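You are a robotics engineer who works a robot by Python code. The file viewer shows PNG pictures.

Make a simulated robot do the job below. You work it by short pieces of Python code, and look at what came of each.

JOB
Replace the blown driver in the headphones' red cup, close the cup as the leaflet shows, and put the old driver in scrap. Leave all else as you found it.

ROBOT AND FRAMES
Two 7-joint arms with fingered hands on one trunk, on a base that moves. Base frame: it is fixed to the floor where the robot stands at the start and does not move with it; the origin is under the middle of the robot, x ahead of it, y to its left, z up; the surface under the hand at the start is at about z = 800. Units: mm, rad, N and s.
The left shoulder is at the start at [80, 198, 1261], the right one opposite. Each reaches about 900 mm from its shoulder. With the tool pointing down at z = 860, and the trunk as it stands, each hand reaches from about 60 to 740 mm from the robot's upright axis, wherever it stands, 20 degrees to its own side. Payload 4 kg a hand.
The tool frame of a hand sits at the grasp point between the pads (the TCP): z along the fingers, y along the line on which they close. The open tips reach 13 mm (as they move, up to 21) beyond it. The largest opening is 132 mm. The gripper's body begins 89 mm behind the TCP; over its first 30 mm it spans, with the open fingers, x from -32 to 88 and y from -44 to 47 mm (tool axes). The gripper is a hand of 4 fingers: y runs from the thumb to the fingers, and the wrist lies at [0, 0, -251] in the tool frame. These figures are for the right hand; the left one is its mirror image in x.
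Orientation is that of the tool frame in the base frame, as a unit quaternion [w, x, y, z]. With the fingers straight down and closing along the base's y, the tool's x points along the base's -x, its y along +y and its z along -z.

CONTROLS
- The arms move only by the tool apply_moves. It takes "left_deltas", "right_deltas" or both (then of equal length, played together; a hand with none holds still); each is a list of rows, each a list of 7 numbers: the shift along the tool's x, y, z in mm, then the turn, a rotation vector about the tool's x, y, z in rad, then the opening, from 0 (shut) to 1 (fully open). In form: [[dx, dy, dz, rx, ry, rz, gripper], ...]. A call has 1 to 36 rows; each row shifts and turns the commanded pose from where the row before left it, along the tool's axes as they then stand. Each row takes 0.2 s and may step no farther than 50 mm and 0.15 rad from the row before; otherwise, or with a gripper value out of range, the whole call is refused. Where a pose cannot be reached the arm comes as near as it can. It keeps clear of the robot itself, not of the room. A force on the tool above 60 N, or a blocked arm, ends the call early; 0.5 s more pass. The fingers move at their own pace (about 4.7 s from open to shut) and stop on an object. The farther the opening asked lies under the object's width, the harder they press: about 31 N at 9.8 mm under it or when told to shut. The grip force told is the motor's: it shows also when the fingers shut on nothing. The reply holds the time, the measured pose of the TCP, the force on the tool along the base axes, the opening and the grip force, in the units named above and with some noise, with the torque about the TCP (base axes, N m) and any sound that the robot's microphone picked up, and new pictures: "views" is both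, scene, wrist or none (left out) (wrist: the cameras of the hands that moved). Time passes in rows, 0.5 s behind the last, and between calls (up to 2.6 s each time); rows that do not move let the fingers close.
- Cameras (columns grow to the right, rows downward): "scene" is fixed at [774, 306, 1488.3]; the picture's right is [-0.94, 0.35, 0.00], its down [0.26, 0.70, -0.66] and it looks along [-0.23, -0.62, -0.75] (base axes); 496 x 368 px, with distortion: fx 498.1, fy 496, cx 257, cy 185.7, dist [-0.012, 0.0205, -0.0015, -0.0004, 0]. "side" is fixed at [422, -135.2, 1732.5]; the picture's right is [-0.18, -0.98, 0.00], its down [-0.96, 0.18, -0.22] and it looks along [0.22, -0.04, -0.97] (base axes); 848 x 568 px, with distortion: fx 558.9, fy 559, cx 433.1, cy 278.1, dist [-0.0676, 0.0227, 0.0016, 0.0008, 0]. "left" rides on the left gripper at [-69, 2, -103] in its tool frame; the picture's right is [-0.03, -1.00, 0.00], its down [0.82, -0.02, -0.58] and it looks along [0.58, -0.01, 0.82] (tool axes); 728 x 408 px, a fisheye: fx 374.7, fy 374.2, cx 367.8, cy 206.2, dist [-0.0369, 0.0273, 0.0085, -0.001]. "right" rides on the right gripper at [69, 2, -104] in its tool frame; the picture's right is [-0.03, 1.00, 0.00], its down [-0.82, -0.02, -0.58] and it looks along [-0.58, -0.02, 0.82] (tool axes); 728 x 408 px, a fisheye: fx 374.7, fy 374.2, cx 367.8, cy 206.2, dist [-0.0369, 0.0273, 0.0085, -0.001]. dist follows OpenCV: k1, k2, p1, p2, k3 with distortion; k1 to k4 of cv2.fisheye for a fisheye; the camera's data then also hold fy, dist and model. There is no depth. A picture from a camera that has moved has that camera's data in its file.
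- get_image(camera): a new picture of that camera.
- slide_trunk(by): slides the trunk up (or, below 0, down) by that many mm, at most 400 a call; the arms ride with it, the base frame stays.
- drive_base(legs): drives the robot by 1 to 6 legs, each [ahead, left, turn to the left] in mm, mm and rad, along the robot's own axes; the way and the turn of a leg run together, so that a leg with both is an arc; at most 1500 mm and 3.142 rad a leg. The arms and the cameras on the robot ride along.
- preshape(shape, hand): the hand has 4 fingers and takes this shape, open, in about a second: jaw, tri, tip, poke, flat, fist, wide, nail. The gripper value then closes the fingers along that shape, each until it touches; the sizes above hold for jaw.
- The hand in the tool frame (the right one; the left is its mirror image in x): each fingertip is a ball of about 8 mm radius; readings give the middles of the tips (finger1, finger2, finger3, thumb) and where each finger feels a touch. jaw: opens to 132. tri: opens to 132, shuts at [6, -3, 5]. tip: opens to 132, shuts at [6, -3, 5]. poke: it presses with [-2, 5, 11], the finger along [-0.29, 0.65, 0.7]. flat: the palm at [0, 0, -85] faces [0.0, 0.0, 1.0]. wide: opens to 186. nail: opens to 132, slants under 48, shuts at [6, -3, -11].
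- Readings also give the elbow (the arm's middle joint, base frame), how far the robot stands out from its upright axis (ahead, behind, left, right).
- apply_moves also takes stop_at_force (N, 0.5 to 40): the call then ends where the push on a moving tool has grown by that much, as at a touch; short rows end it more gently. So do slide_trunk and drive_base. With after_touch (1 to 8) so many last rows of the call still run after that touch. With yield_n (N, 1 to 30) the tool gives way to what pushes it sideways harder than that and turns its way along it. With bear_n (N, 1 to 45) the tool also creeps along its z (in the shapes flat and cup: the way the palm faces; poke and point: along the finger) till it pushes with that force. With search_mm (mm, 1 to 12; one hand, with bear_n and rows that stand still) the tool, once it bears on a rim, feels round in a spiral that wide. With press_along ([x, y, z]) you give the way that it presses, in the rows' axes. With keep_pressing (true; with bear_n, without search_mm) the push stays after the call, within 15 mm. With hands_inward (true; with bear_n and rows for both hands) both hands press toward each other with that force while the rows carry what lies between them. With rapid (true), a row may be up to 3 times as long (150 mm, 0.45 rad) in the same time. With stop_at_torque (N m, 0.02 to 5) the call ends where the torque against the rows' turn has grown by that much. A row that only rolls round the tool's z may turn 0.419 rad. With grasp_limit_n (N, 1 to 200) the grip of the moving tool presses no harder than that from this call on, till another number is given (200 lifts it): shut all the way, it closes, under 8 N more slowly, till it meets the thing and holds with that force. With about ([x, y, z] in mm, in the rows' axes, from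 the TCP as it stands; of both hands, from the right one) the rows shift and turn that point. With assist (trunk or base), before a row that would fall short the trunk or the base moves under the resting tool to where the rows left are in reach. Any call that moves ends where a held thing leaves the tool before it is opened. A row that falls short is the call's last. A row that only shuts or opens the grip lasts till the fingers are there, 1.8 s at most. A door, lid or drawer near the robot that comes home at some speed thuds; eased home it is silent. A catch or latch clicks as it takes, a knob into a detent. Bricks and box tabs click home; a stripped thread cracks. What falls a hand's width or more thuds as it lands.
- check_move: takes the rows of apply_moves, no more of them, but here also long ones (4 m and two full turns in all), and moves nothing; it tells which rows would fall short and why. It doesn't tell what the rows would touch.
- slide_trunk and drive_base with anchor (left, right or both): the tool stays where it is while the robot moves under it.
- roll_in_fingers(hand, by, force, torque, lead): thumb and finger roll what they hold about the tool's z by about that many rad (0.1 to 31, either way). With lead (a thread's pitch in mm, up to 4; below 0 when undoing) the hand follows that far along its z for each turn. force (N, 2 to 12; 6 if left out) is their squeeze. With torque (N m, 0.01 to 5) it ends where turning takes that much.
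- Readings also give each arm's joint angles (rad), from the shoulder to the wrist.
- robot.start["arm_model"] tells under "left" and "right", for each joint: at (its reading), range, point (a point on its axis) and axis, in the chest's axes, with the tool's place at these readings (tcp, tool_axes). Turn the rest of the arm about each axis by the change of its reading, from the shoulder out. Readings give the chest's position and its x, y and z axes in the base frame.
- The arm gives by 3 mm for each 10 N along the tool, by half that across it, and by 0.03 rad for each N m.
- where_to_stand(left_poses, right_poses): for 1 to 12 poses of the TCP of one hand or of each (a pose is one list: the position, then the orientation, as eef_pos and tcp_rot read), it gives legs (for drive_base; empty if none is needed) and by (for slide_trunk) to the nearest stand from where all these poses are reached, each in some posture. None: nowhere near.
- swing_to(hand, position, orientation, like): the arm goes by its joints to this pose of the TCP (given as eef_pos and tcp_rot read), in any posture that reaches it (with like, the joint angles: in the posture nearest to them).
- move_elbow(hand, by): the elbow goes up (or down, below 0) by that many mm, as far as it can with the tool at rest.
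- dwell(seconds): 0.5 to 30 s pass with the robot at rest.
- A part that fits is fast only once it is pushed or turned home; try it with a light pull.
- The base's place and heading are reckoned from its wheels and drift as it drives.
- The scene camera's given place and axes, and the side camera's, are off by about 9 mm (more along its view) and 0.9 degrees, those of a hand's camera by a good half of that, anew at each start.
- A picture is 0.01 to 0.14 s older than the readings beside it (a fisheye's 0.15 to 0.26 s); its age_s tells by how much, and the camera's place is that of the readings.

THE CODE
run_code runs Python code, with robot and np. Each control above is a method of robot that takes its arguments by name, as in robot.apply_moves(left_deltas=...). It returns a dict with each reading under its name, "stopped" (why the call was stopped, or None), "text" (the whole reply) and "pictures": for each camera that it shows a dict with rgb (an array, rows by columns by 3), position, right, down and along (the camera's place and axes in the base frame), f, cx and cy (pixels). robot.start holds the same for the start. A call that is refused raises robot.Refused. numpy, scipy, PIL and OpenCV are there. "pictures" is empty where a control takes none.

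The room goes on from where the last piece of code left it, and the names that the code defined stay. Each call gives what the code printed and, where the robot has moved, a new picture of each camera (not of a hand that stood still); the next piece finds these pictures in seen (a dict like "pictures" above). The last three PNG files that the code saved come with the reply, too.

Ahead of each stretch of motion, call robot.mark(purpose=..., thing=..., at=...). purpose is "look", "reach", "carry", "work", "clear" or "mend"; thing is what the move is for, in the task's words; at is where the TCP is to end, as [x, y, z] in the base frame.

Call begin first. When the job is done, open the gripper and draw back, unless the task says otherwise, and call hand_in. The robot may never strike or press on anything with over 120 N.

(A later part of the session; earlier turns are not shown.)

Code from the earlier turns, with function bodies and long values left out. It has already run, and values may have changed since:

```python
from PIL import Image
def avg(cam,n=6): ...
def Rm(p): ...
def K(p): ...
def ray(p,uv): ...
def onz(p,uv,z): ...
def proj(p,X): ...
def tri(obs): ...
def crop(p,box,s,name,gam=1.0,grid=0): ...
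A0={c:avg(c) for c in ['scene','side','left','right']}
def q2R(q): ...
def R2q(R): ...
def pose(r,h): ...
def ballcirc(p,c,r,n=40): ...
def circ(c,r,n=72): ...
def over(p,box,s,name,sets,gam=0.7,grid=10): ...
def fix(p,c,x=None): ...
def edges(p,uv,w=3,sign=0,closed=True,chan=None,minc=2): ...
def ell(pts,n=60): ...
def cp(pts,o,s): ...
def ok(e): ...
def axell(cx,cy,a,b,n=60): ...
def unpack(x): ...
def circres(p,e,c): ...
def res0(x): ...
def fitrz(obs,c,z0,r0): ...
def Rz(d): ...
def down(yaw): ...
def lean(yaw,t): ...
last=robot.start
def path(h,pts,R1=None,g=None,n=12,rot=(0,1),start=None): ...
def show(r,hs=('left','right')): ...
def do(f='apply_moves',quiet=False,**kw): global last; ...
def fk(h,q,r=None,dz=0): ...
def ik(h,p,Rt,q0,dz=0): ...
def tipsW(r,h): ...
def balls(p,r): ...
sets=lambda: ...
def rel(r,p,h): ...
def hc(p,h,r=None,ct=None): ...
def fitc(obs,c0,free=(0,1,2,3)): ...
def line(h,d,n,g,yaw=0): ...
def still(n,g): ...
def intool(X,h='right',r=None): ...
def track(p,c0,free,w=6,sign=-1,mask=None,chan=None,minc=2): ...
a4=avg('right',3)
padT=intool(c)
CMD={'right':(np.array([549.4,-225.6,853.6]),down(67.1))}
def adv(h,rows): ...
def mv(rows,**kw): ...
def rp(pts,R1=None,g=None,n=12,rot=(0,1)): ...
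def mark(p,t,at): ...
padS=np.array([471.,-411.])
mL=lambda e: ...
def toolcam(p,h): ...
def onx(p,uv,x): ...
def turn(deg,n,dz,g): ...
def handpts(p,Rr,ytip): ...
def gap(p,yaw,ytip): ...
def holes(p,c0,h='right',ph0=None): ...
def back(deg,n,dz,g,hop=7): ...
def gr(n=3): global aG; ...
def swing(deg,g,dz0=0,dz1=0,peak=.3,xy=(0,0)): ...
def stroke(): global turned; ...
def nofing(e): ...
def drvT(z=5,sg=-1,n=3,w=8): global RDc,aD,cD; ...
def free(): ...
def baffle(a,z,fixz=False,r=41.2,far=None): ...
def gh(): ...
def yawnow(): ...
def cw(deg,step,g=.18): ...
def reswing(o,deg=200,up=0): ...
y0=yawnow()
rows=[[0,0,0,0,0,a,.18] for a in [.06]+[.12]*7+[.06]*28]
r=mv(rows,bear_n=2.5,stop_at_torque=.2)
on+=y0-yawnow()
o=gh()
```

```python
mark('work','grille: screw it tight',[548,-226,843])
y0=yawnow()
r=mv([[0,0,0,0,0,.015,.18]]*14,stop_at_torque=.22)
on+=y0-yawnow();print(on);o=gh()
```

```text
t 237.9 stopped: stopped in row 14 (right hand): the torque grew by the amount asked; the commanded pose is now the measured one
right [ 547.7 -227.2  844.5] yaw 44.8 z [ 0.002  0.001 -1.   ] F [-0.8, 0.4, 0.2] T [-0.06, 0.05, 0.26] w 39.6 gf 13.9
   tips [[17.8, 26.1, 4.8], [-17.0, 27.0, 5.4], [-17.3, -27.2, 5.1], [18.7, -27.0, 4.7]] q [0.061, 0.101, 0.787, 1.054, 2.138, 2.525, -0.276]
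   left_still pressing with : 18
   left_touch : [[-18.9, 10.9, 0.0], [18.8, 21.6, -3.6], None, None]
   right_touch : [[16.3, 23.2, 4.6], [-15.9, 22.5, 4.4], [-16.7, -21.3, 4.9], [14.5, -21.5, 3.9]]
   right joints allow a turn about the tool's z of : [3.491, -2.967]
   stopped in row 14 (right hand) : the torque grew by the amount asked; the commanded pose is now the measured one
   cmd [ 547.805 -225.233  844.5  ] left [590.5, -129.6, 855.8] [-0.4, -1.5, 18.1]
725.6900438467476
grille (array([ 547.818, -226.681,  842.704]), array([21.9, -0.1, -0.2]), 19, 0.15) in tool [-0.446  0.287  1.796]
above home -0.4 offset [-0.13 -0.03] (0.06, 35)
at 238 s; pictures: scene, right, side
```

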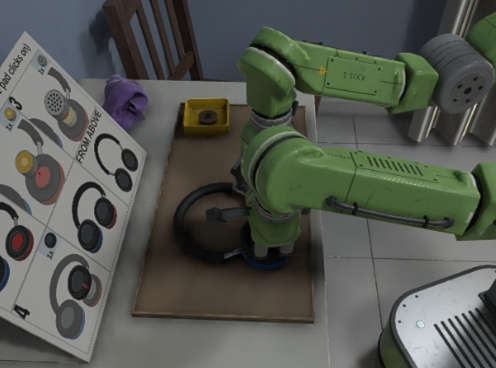

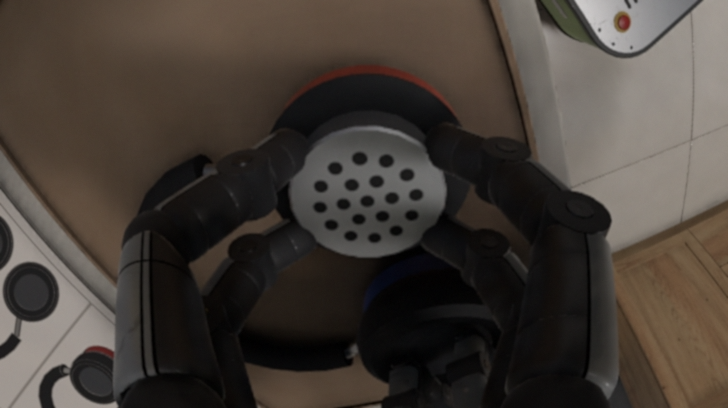

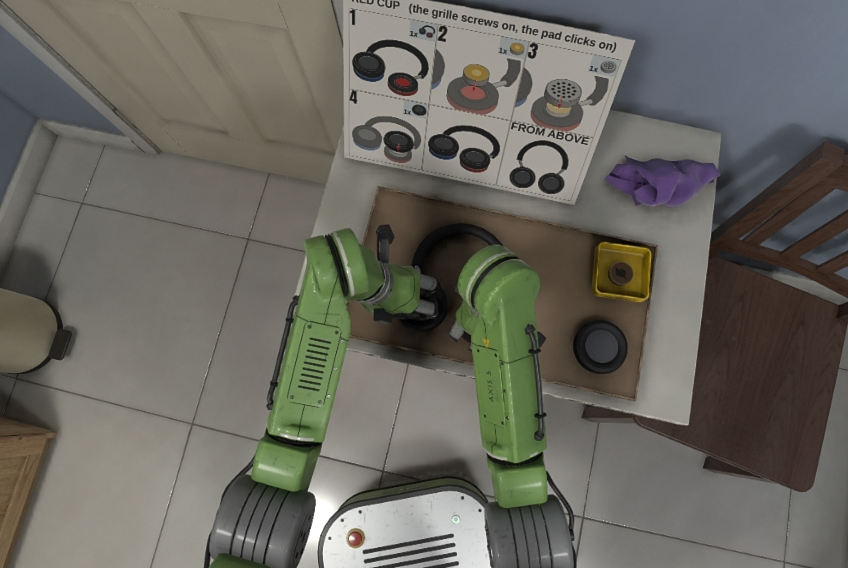

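```python
p0,R0=pose(last,'right');CMD['right']=(p0,down(yawnow()))
mark('clear','grille',p0)
r=mv(still(4,.43))
if free():
    mark('reach','red cup pad',[*padS,824])
    r=mv(rp([[*p0[:2],862],[*p0[:2],880],[*padS,884],[*padS,856]],down(67),lambda t:.43 if t<.25 else .75,15,rot=(.1,.8)))
    def padm(z,w=8):
        global aP,RP,cP
        aP=avg('right',3);RP=hc(aP,'right');p,Rr=pose(last,'right')
        cP,m,e=track(RP,np.r_[p-[0,0,z],26.9],(0,1,2),w);print('pad',cP,m,len(e),intool(cP));return intool(cP)
    o=padm(30,10)
    over(RP,(200,20,540,300),3.5,'a.png',[circ(cP[:3],cP[3])],.6,20)
    S19=fix(avg('side'),'side');aL19=avg('left',4)
    Image.fromarray(np.hstack([crop(S19,(440,280,520,360),8,None,.6,10),crop(aL19,(460,70,620,230),4,None,.5,10)])).save('b.png')
```

```text
t 239.8 stopped: None
right [ 547.8 -227.5  844.4] yaw 44.3 z [ 0.002  0.001 -1.   ] F [-0.3, 0.0, -0.2] T [0.0, 0.01, 0.0] w 56.3 gf 0.0
   tips [[17.9, 36.1, 4.1], [-18.5, 35.6, 6.2], [-17.7, -36.3, 5.5], [18.0, -36.3, 5.3]] q [0.061, 0.101, 0.785, 1.058, 2.138, 2.524, -0.267]
   left_mean force : [-0.56, -0.38, 18.44]
   left_still pressing with : 18
   left_touch : [[-19.5, 12.7, -0.7], [17.5, 21.8, -3.4], None, None]
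   right_mean force : [-0.22, 0.19, 0.21]
   right joints allow a turn about the tool's z of : [3.491, -2.967]
   cmd [ 547.7 -227.2  844.5] left [590.4, -129.6, 855.8] [-1.1, -0.5, 18.5]
t 243.1 stopped: None
right [ 470.8 -410.5  854.4] yaw 66.6 z [ 0.002  0.001 -1.   ] F [-0.4, -0.4, -0.1] T [-0.02, 0.03, -0.03] w 95.8 gf 0.1
   tips [[17.4, 57.0, 6.1], [-17.7, 56.9, 5.1], [-18.5, -57.4, 4.2], [18.1, -57.5, 4.6]] q [0.497, -0.093, 1.075, 0.946, 2.162, 2.494, -1.068]
   left_still pressing with : 18
   left_touch : [[-19.2, 11.8, -0.2], [17.9, 21.9, -2.8], None, None]
   right joints allow a turn about the tool's z of : [4.363, -2.094]
   cmd [ 471. -411.  856.] left [590.5, -129.7, 855.8] [-0.6, 1.3, 18.2]
pad [ 471.234 -412.593  823.616   26.9  ] 0.13 72 [ 1.799 -1.196 30.782]
at 244 s; pictures: scene, right, side, a.png, b.png
```

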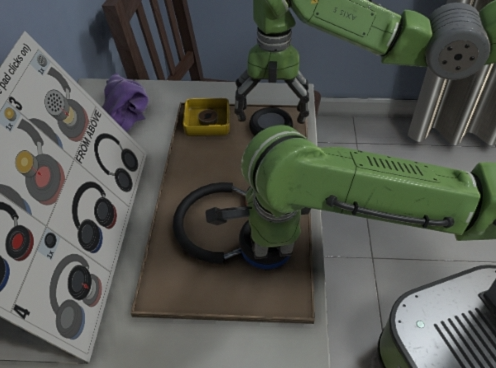

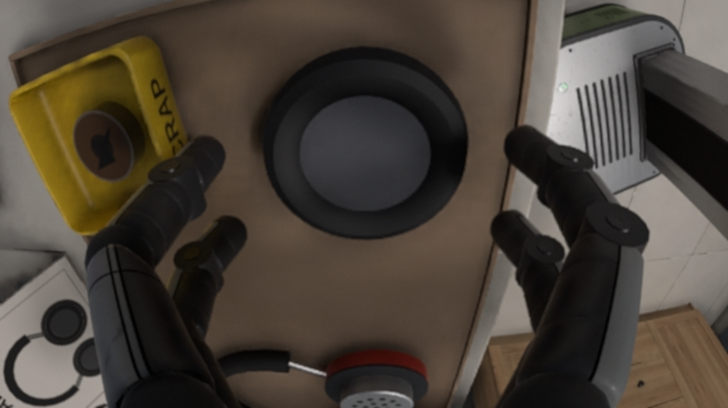

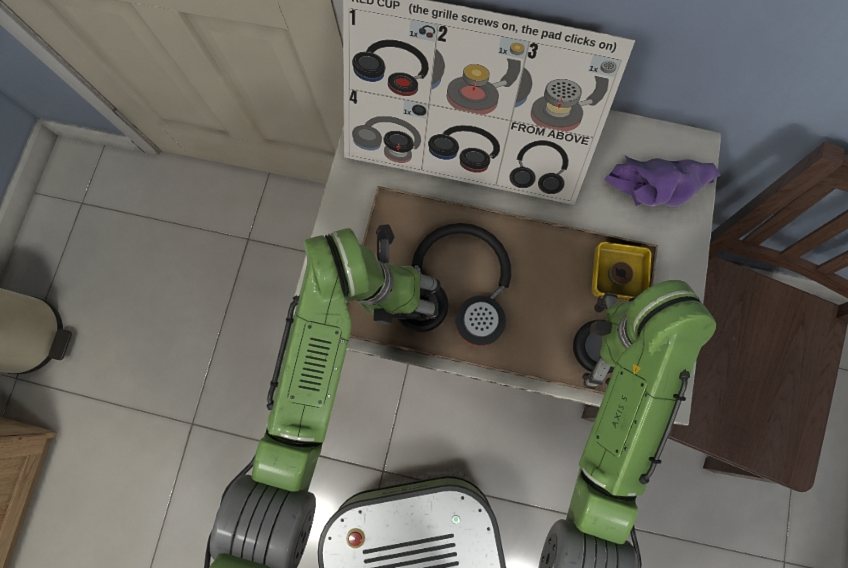

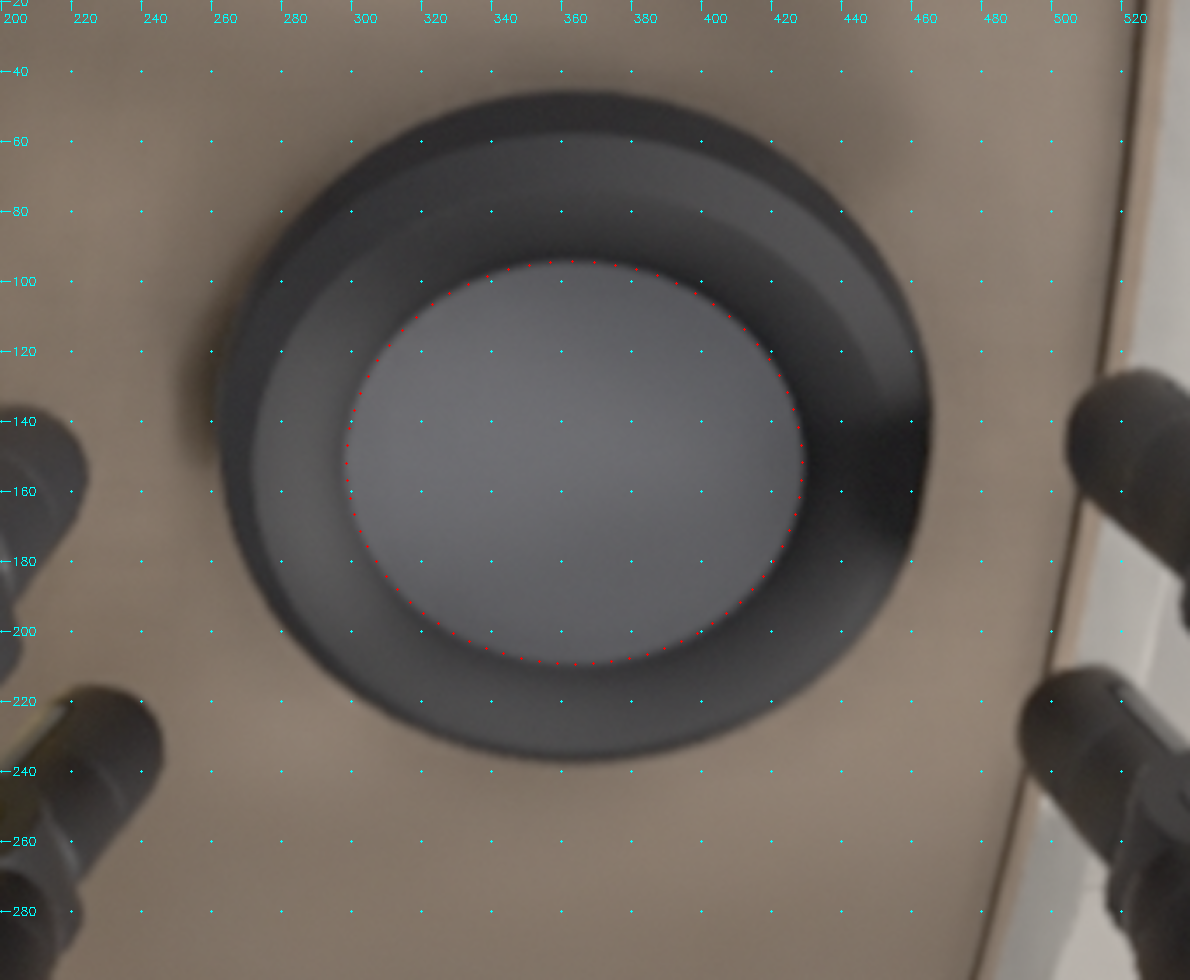

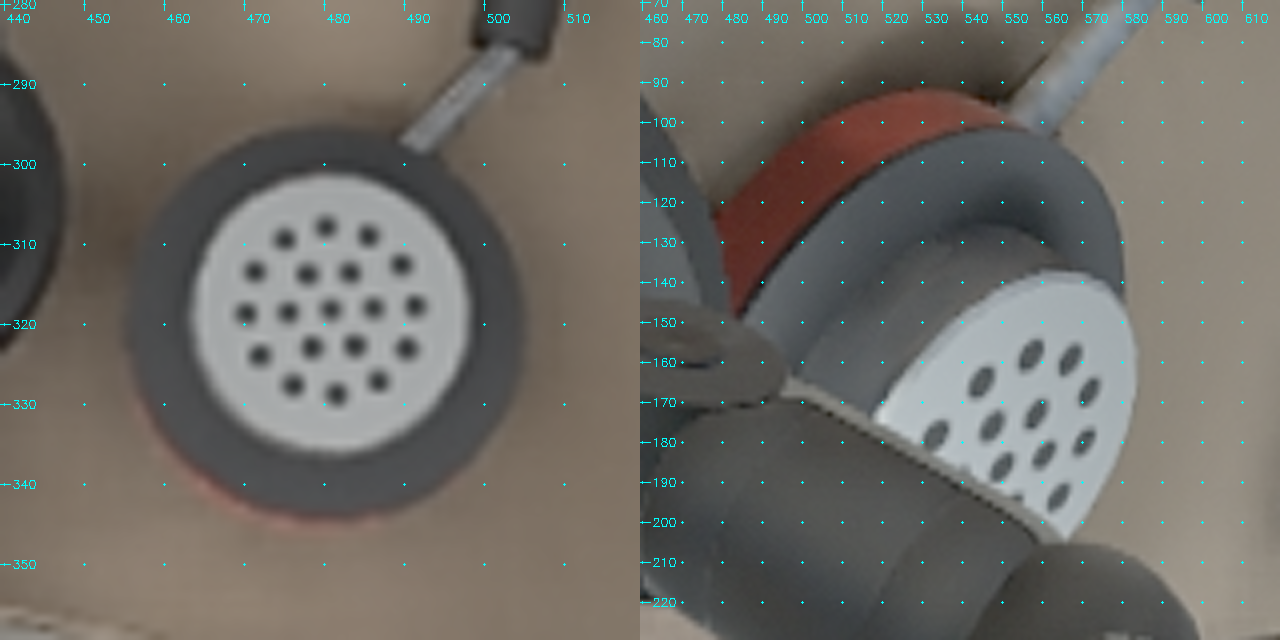

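```python
tg=CMD['right'][0]+CMD['right'][1]@np.r_[o[0],o[1],o[2]+1.0]
mark('reach','red cup pad',tg)
r=mv(rp([tg],None,.71,7)+still(5,.45),grasp_limit_n=28)
o=padm(-2);T=last.get('right_touch')
if T and all(t is not None and t[2]<10 for t in T):
    cup=np.array([547.3,-226.3])
    mark('carry','red cup pad',[*cup,843])
    r=mv(rp([[*tg[:2],855],[*tg[:2],878],[*cup,880],[*cup,865]],None,.45,15))
    o=padm(-2);b=baffle(aP,38,far=60);print(b,baffle(aP,CMD['right'][0][2]-826.7,True,far=60))
    print('was',padT,baffle(a4,15,True,far=60))
    over(RP,(200,20,540,320),3.5,'a.png',[circ(cP[:3],cP[3]),circ([*cP[:2],826.7],41.2)],.6,20)
    Lx=avg('left',3);crop(Lx,(460,60,660,240),6,'b.png',.5,10)
```

```text
t 247.4 stopped: None
right [ 470.9 -411.9  823.6] yaw 66.6 z [ 0.004 -0.002 -1.   ] F [-0.2, 0.7, -0.6] T [-0.01, 0.03, 0.0] w 71.5 gf 28.4
   tips [[18.0, 42.6, 5.1], [-17.6, 43.2, 5.3], [-17.7, -44.2, 5.1], [19.2, -44.4, 4.7]] q [0.501, -0.068, 0.96, 0.981, 2.244, 2.382, -0.99]
   left_mean force : [-0.75, 0.54, 18.62]
   left_still pressing with : 18
   left_touch : [[-18.4, 12.3, 0.1], [17.8, 21.5, -2.8], None, None]
   right_mean force : [-0.04, 0.18, 0.03]
   right_touch : [[16.3, 38.7, 4.8], [-17.0, 39.1, 4.6], [-17.3, -39.3, 4.7], [16.4, -40.4, 5.2]]
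   right joints allow a turn about the tool's z of : [4.363, -2.269]
   cmd [ 471.398 -413.124  824.218] left [590.5, -129.6, 855.8] [-1.1, 1.0, 17.7]
pad [ 471.711 -411.687  825.928   26.9  ] 0.26 72 [-0.517 -0.67  -2.325]
t 250.9 stopped: None
right [ 547.3 -225.8  864.3] yaw 66.6 z [ 0.004 -0.002 -1.   ] F [-0.5, 0.3, -0.8] T [0.01, 0.01, 0.02] w 71.5 gf 27.6
   tips [[18.0, 42.6, 5.1], [-17.6, 43.2, 5.3], [-17.7, -44.2, 5.1], [19.2, -44.4, 4.7]] q [0.058, 0.061, 0.929, 0.967, 2.117, 2.55, -0.674]
   left_still pressing with : 18
   left_touch : [[-19.8, 12.0, 0.4], [18.1, 22.2, -3.4], None, None]
   right_touch : [[18.0, 39.8, 4.3], [-16.7, 39.0, 4.2], [-17.0, -39.7, 4.7], [16.9, -39.7, 5.2]]
   right joints allow a turn about the tool's z of : [3.84, -2.618]
   cmd [ 547.3 -226.3  865. ] left [590.5, -129.6, 855.8] [-1.6, -0.3, 18.7]
pad [ 548.136 -225.658  866.724   26.9  ] 0.25 72 [-0.461 -0.721 -2.422]
(array([-1.12, -0.15, 42.4 ]), 0.09, 35) (array([-0.26, -0.09, 38.3 ]), 0.1, 35)
Traceback (most recent call last):
  File "code14", line 8, in f
    c=c0.copy();c[free]=x;return np.concatenate([circres(p,np.array(e,float),c) for p,e in obs])
                                                 ~~~~~~~^^^^^^^^^^^^^^^^^^^^^^^
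  File "code6", line 13, in circres
    X=onz(p,e,c[2]); d=X[:,:2]-c[:2]; n=np.linalg.norm(d,axis=1)
  File "code2", line 16, in onz
    d=ray(p,uv); o=np.array(p['position'])
  File "code2", line 13, in ray
    d=np.c_[n.reshape(-1,2),np.ones(len(uv))]@Rm(p)
            ^^^^^^^^^
AttributeError: 'NoneType' object has no attribute 'reshape'
at 251 s; pictures: scene, right, side
```

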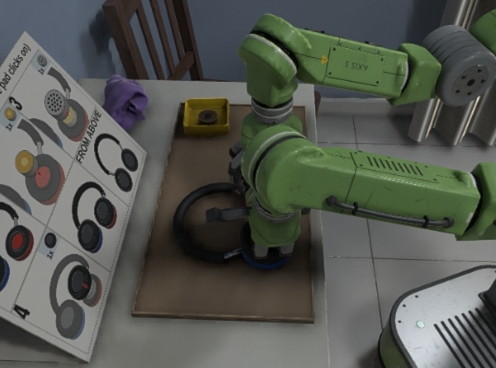

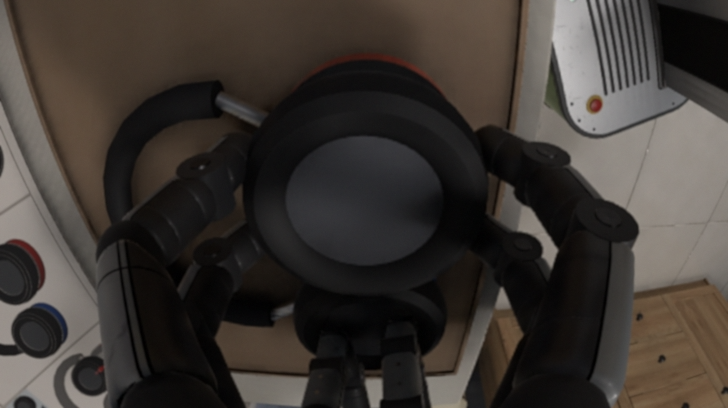

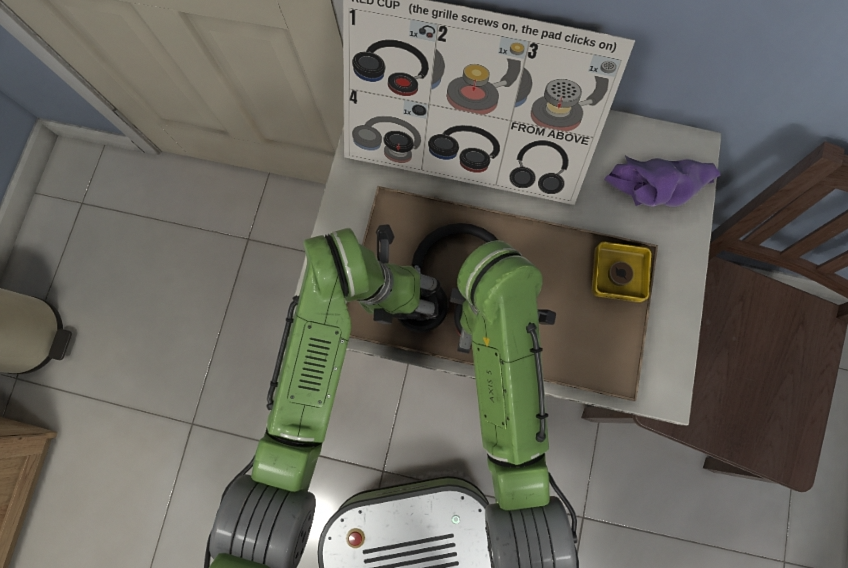

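```python
rows=[[.05,.3,2.5,0,0,0,.45]]*2+[[0,0,2.5,0,0,0,.45]]*4+[[0,0,1.5,0,0,0,.45]]*7
mark('carry','red cup pad',[*cup,843])
r=mv(rows,stop_at_force=4)
o=padm(-2)
Image.fromarray(np.hstack([crop(a4,(230,40,500,310),2.7,None,.55,20),crop(aP,(230,40,500,310),2.7,None,.55,20)])).save('a.png')
Lp1=avg('left',3);crop(Lp1,(460,60,660,240),6,'b.png',.5,10);
```

```text
t 254.2 stopped: stopped in row 13 (right hand): the force on the tool changed by as much as was asked; the commanded pose now lies on the row's line, as far along as the tool got
right [ 547.5 -226.4  843.7] yaw 66.6 z [ 0.008 -0.004 -1.   ] F [-0.5, -1.9, 0.8] T [-0.05, -0.13, 0.01] w 71.4 gf 28.1
   tips [[18.0, 42.6, 5.1], [-17.6, 43.2, 5.3], [-17.7, -44.2, 5.1], [19.2, -44.4, 4.7]] q [0.056, 0.068, 0.852, 1.004, 2.173, 2.473, -0.614]
   left_still pressing with : 18
   left_touch : [[-19.6, 11.8, 0.5], [18.6, 21.8, -3.4], None, None]
   right_touch : [[17.2, 38.9, 5.3], [-16.7, 39.0, 5.3], [-16.5, -40.3, 5.2], [15.9, -40.1, 5.2]]
   right joints allow a turn about the tool's z of : [3.84, -2.618]
   heard : snap
   stopped in row 13 (right hand) : the force on the tool changed by as much as was asked; the commanded pose now lies on the row's line, as far along as the tool got
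   cmd [ 546.709 -226.158  843.7  ] left [590.5, -129.6, 855.8] [0.3, 0.1, 19.1]
pad [ 548.245 -226.212  846.1     26.9  ] 0.12 72 [-0.466 -0.63  -2.395]
at 255 s; pictures: scene, right, side, a.png, b.png
```

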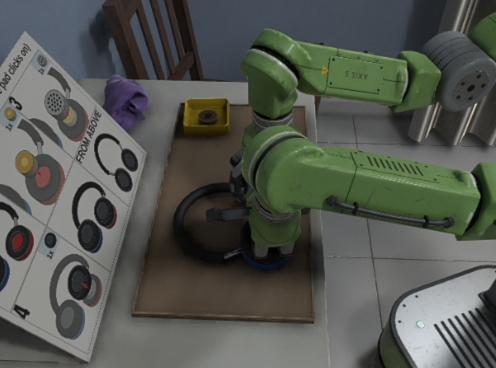

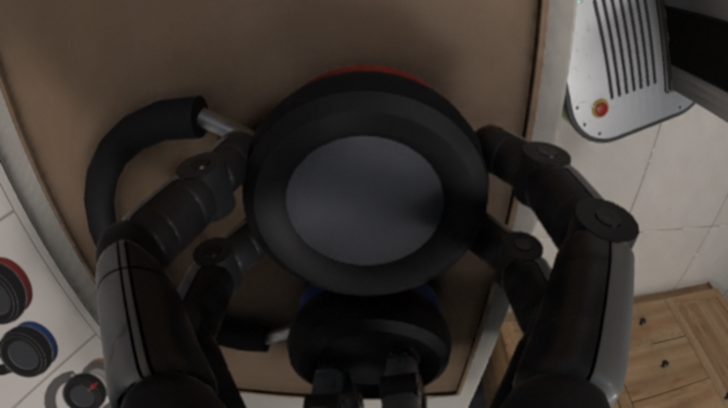

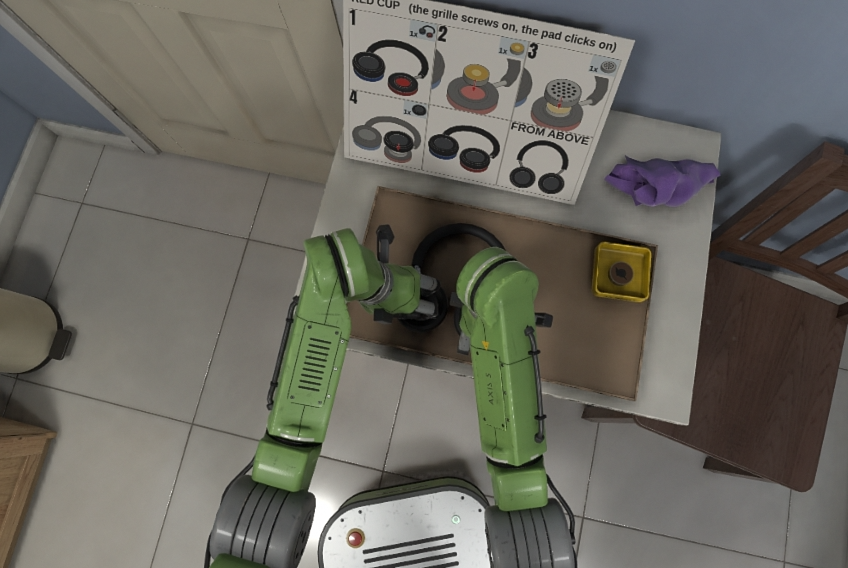

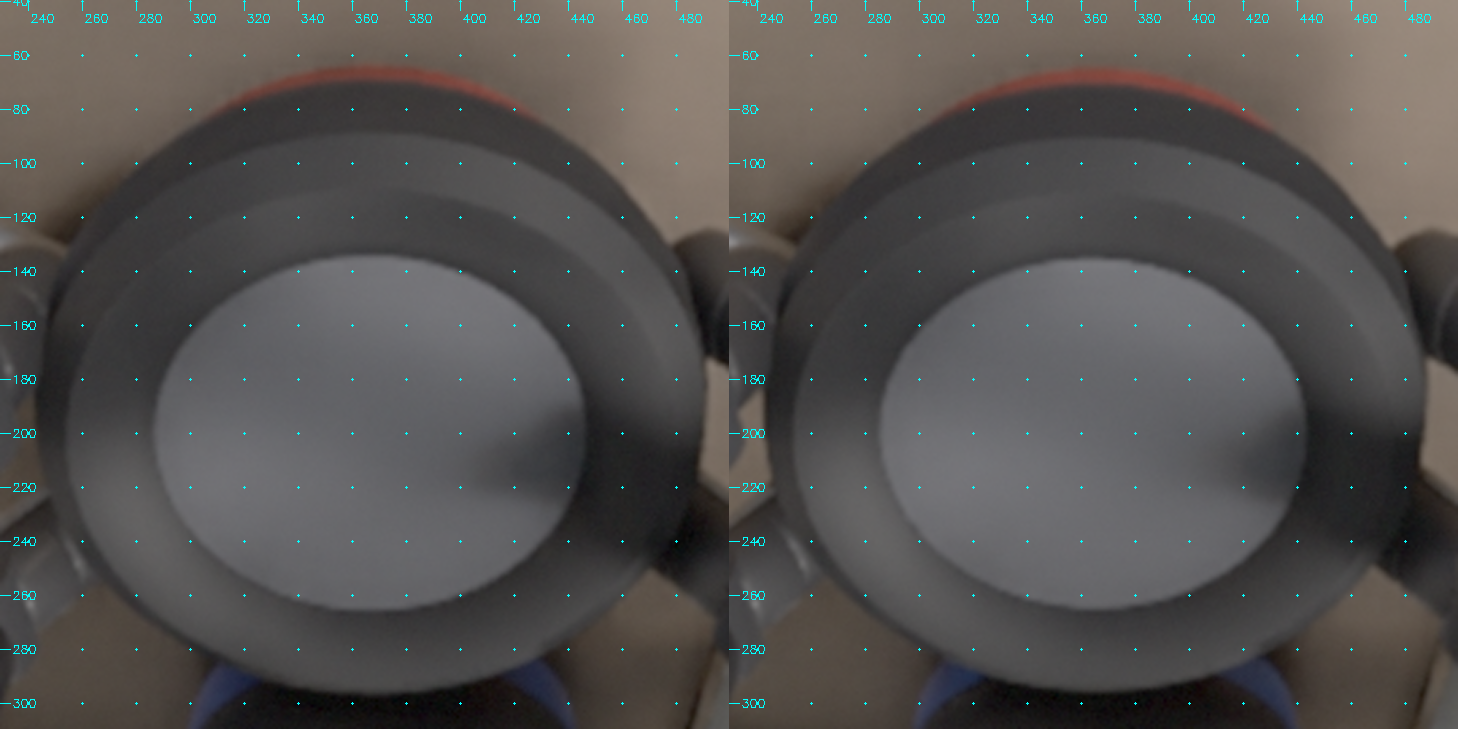

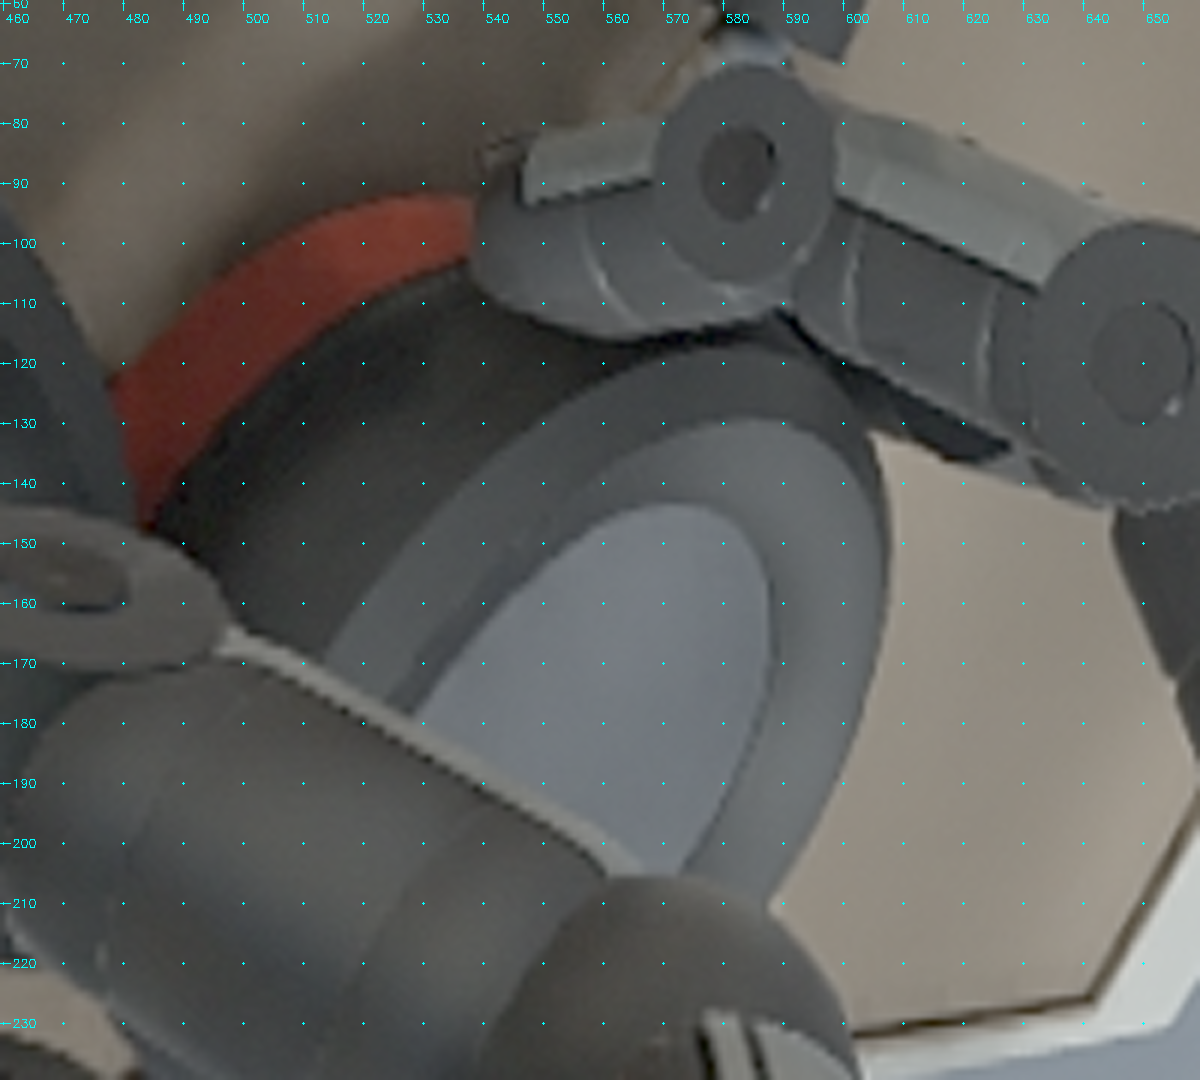

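```python
mark('work','red cup pad: press home and try with a light pull',[*cup,843])
r=mv([[0,0,.7,0,0,0,.45]]*7,stop_at_force=10)
fz=last['right_contact_force'][2]
r=mv([[0,0,-.35,0,0,0,.45]]*(9+int(max(fz,0))),stop_at_force=float(max(fz,0)+2.0))
r=do('dwell',seconds=.5,quiet=True);print(r.get('right_mean force'),r.get('heard'),r['right_eef_pos'])
Lp2=avg('left',3)
Image.fromarray(np.hstack([crop(Lp1,(460,70,620,220),4.5,None,.45,10),crop(Lp2,(460,70,620,220),4.5,None,.45,10)])).save('b.png')
```

```text
t 257.3 stopped: stopped in row 7 (right hand): the force on the tool changed by as much as was asked; the commanded pose now lies on the row's line, as far along as the tool got
right [ 547.6 -226.4  843.6] yaw 66.5 z [ 0.009 -0.003 -1.   ] F [-0.5, -2.3, 1.0] T [-0.01, 0.01, 0.0] w 71.4 gf 28.2
   tips [[18.0, 42.6, 5.1], [-17.6, 43.2, 5.3], [-17.7, -44.2, 5.1], [18.2, -44.2, 5.1]] q [0.056, 0.066, 0.85, 1.009, 2.175, 2.47, -0.609]
   left_still pressing with : 18
   left_touch : [[-18.8, 10.7, -0.4], [18.9, 12.0, 0.1], None, None]
   right_touch : [[16.1, 38.5, 5.2], [-17.3, 39.2, 4.8], [-16.9, -40.0, 4.9], [17.0, -40.1, 5.0]]
   right joints allow a turn about the tool's z of : [3.84, -2.618]
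   stopped in row 7 (right hand) : the force on the tool changed by as much as was asked; the commanded pose now lies on the row's line, as far along as the tool got
   cmd [ 546.709 -226.158  843.6  ] left [590.5, -129.5, 855.9] [-0.4, -0.1, 17.6]
t 258.9 stopped: stopped in row 5 (right hand): the force on the tool changed by as much as was asked; the commanded pose now lies on the row's line, as far along as the tool got
right [ 547.3 -226.1  843.7] yaw 66.3 z [ 0.008 -0.005 -1.   ] F [-1.1, -2.0, 0.2] T [-0.08, -0.1, -0.03] w 71.4 gf 28.0
   tips [[18.0, 42.6, 5.1], [-17.6, 43.2, 5.3], [-17.7, -44.2, 5.1], [18.2, -44.2, 5.1]] q [0.056, 0.066, 0.852, 1.007, 2.171, 2.473, -0.609]
   left_still pressing with : 18
   left_touch : [[-19.2, 12.6, -0.3], [18.5, 21.7, -3.0], None, None]
   right_touch : [[17.0, 38.5, 4.6], [-17.5, 39.6, 4.9], [-17.0, -40.2, 4.3], [17.0, -39.5, 4.8]]
   right joints allow a turn about the tool's z of : [3.84, -2.618]
   stopped in row 5 (right hand) : the force on the tool changed by as much as was asked; the commanded pose now lies on the row's line, as far along as the tool got
   cmd [ 546.676 -226.146  843.7  ] left [590.6, -129.5, 855.9] [-0.5, 0.4, 18.3]
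[-0.79, -1.8, -0.45] None [547.3, -226.2, 843.7]
at 260 s; pictures: scene, side, b.png
```

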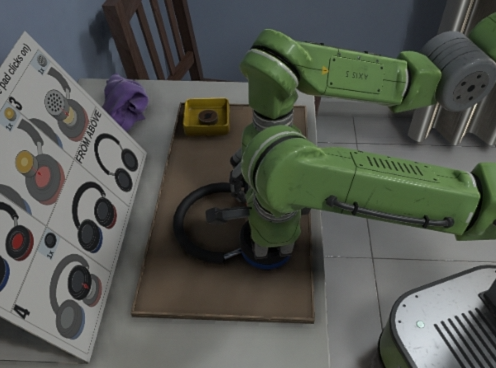

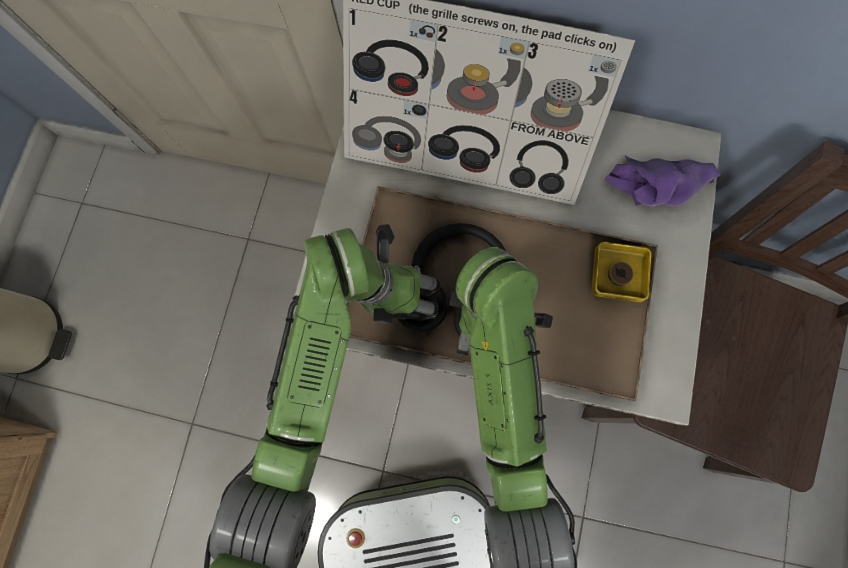

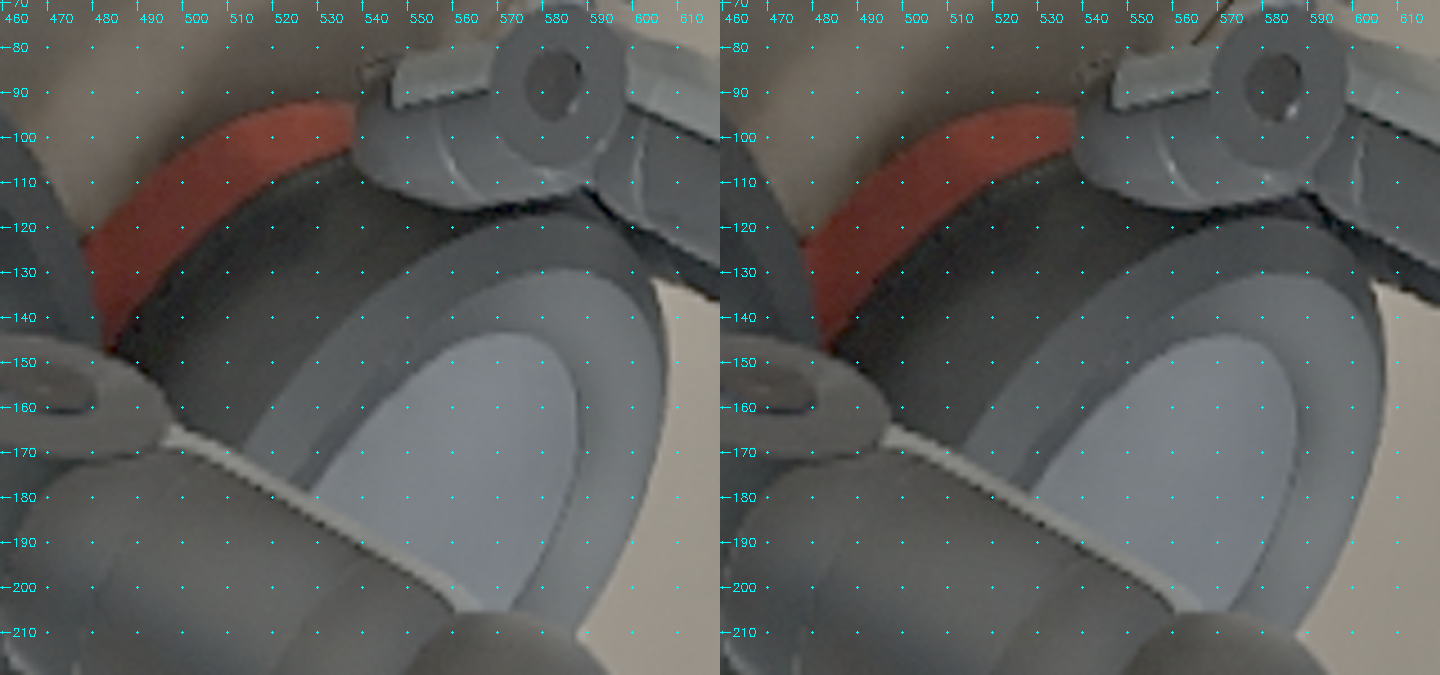

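```python
mark('clear','headphones',[470,-340,925])
r=mv(still(5,.75))
if free():
    p0=CMD['right'][0];pl,Rl=pose(last,'left')
    rr=rp([[*p0[:2],885],[*p0[:2],920],[450,-350,925]],None,lambda t:.75 if t<.3 else 1,18)
    rl=path('left',[pl+[0,0,45],pl+[0,5,80],[545,5,940]],lean(-8,10),lambda t:0 if t<.35 else 1,18,rot=(.3,1))
    print(robot.check_move(left_deltas=rl,right_deltas=rr)['text'])
    r=mv(rr,left_deltas=rl);show(r,['left'])
    r=do('dwell',seconds=1.5)
    AF={c:avg(c) for c in('side','scene')}
    Image.fromarray(np.vstack([crop(A0['side'],(330,140,740,400),3,None,.7),crop(AF['side'],(330,140,740,400),3,None,.7)])).save('a.png')
    Image.fromarray(np.hstack([crop(A0['scene'],(165,90,315,285),5,None,.6,10),crop(AF['scene'],(165,90,315,285),5,None,.6,10)])).save('b.png')
```

```text
t 261.9 stopped: None
right [ 546.5 -224.4  843.1] yaw 66.4 z [-0.002 -0.001 -1.   ] F [-0.3, -0.4, -0.5] T [-0.01, -0.01, -0.01] w 97.5 gf 0.0
   tips [[18.3, 58.1, 4.8], [-17.5, 57.1, 5.2], [-18.3, -58.3, 5.7], [18.2, -57.9, 5.2]] q [0.058, 0.07, 0.855, 0.997, 2.168, 2.484, -0.618]
   left_mean force : [-0.73, 0.16, 18.55]
   left_still pressing with : 18
   left_touch : [[-19.0, 12.6, 0.1], [18.5, 21.6, -3.6], None, None]
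   right_mean force : [-0.02, -0.37, 0.25]
   right joints allow a turn about the tool's z of : [3.84, -2.618]
   cmd [ 546.676 -226.146  843.7  ] left [590.5, -129.5, 855.9] [-0.4, 0.2, 18.2]
every row is in reach
left fingertips at the last pose, as now bent (base frame): [[560.0, 5.0, 927.0], [524.0, 9.0, 928.0], [523.0, -3.0, 926.0], [558.0, -8.0, 927.0]]
right fingertips at the last pose, as now bent (base frame): [[391.0, -343.0, 920.0], [406.0, -310.0, 920.0], [511.0, -356.0, 919.0], [497.0, -389.0, 920.0]]
t 266.6 stopped: None
right [ 450.6 -348.9  924.7] yaw 66.4 z [-0.002 -0.001 -1.   ] F [0.0, -0.2, -0.1] T [-0.03, 0.02, -0.02] w 131.8 gf 0.0
   tips [[17.8, 74.3, 5.5], [-18.2, 74.0, 4.8], [-17.8, -73.7, 6.0], [17.6, -74.1, 4.6]] q [0.387, -0.37, 1.531, 0.862, 1.974, 2.717, -1.141]
   left joints allow a turn about the tool's z of : [0.698, -5.585]
   right joints allow a turn about the tool's z of : [4.189, -1.92]
   cmd [ 450. -350.  925.] left [541.5, 6.9, 928.2] [-0.6, -0.1, -0.7]
t 266.6 stopped: None
left [541.5   6.9 928.2] yaw -8.1 z [-0.034 -0.177 -0.984] F [-0.6, -0.1, -0.7] T [-0.01, 0.02, -0.02] w 131.5 gf 0.1
   tips [[-17.9, 74.0, 6.5], [18.7, 73.8, 5.7], [19.0, -73.5, 4.6], [-19.1, -74.1, 4.7]] q [-0.298, 0.26, 0.815, 1.021, 2.032, 2.883, -2.627]
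   left joints allow a turn about the tool's z of : [0.698, -5.585]
   right joints allow a turn about the tool's z of : [4.189, -1.92]
t 268.1 stopped: None
left [541.4   6.9 928.3] yaw -8.1 z [-0.034 -0.177 -0.984] F [0.3, 0.2, 0.3] T [0.02, -0.01, -0.03] w 131.5 gf 0.1
   tips [[-17.9, 74.0, 6.5], [18.7, 73.8, 5.7], [19.0, -73.5, 4.6], [-19.1, -74.1, 4.7]] q [-0.298, 0.26, 0.815, 1.021, 2.032, 2.883, -2.627]
right [ 450.4 -348.8  924.5] yaw 66.4 z [-0.002 -0.001 -1.   ] F [0.3, 0.3, 0.3] T [-0.01, -0.02, -0.01] w 131.8 gf 0.1
   tips [[17.8, 74.3, 5.5], [-18.2, 74.0, 4.8], [-17.8, -73.7, 6.0], [17.6, -74.1, 4.6]] q [0.387, -0.37, 1.531, 0.862, 1.974, 2.717, -1.141]
   left_mean force : [-0.1, -0.08, 0.16]
   right_mean force : [-0.17, 0.18, 0.21]
at 268 s; pictures: scene, right, left, side, a.png, b.png
```

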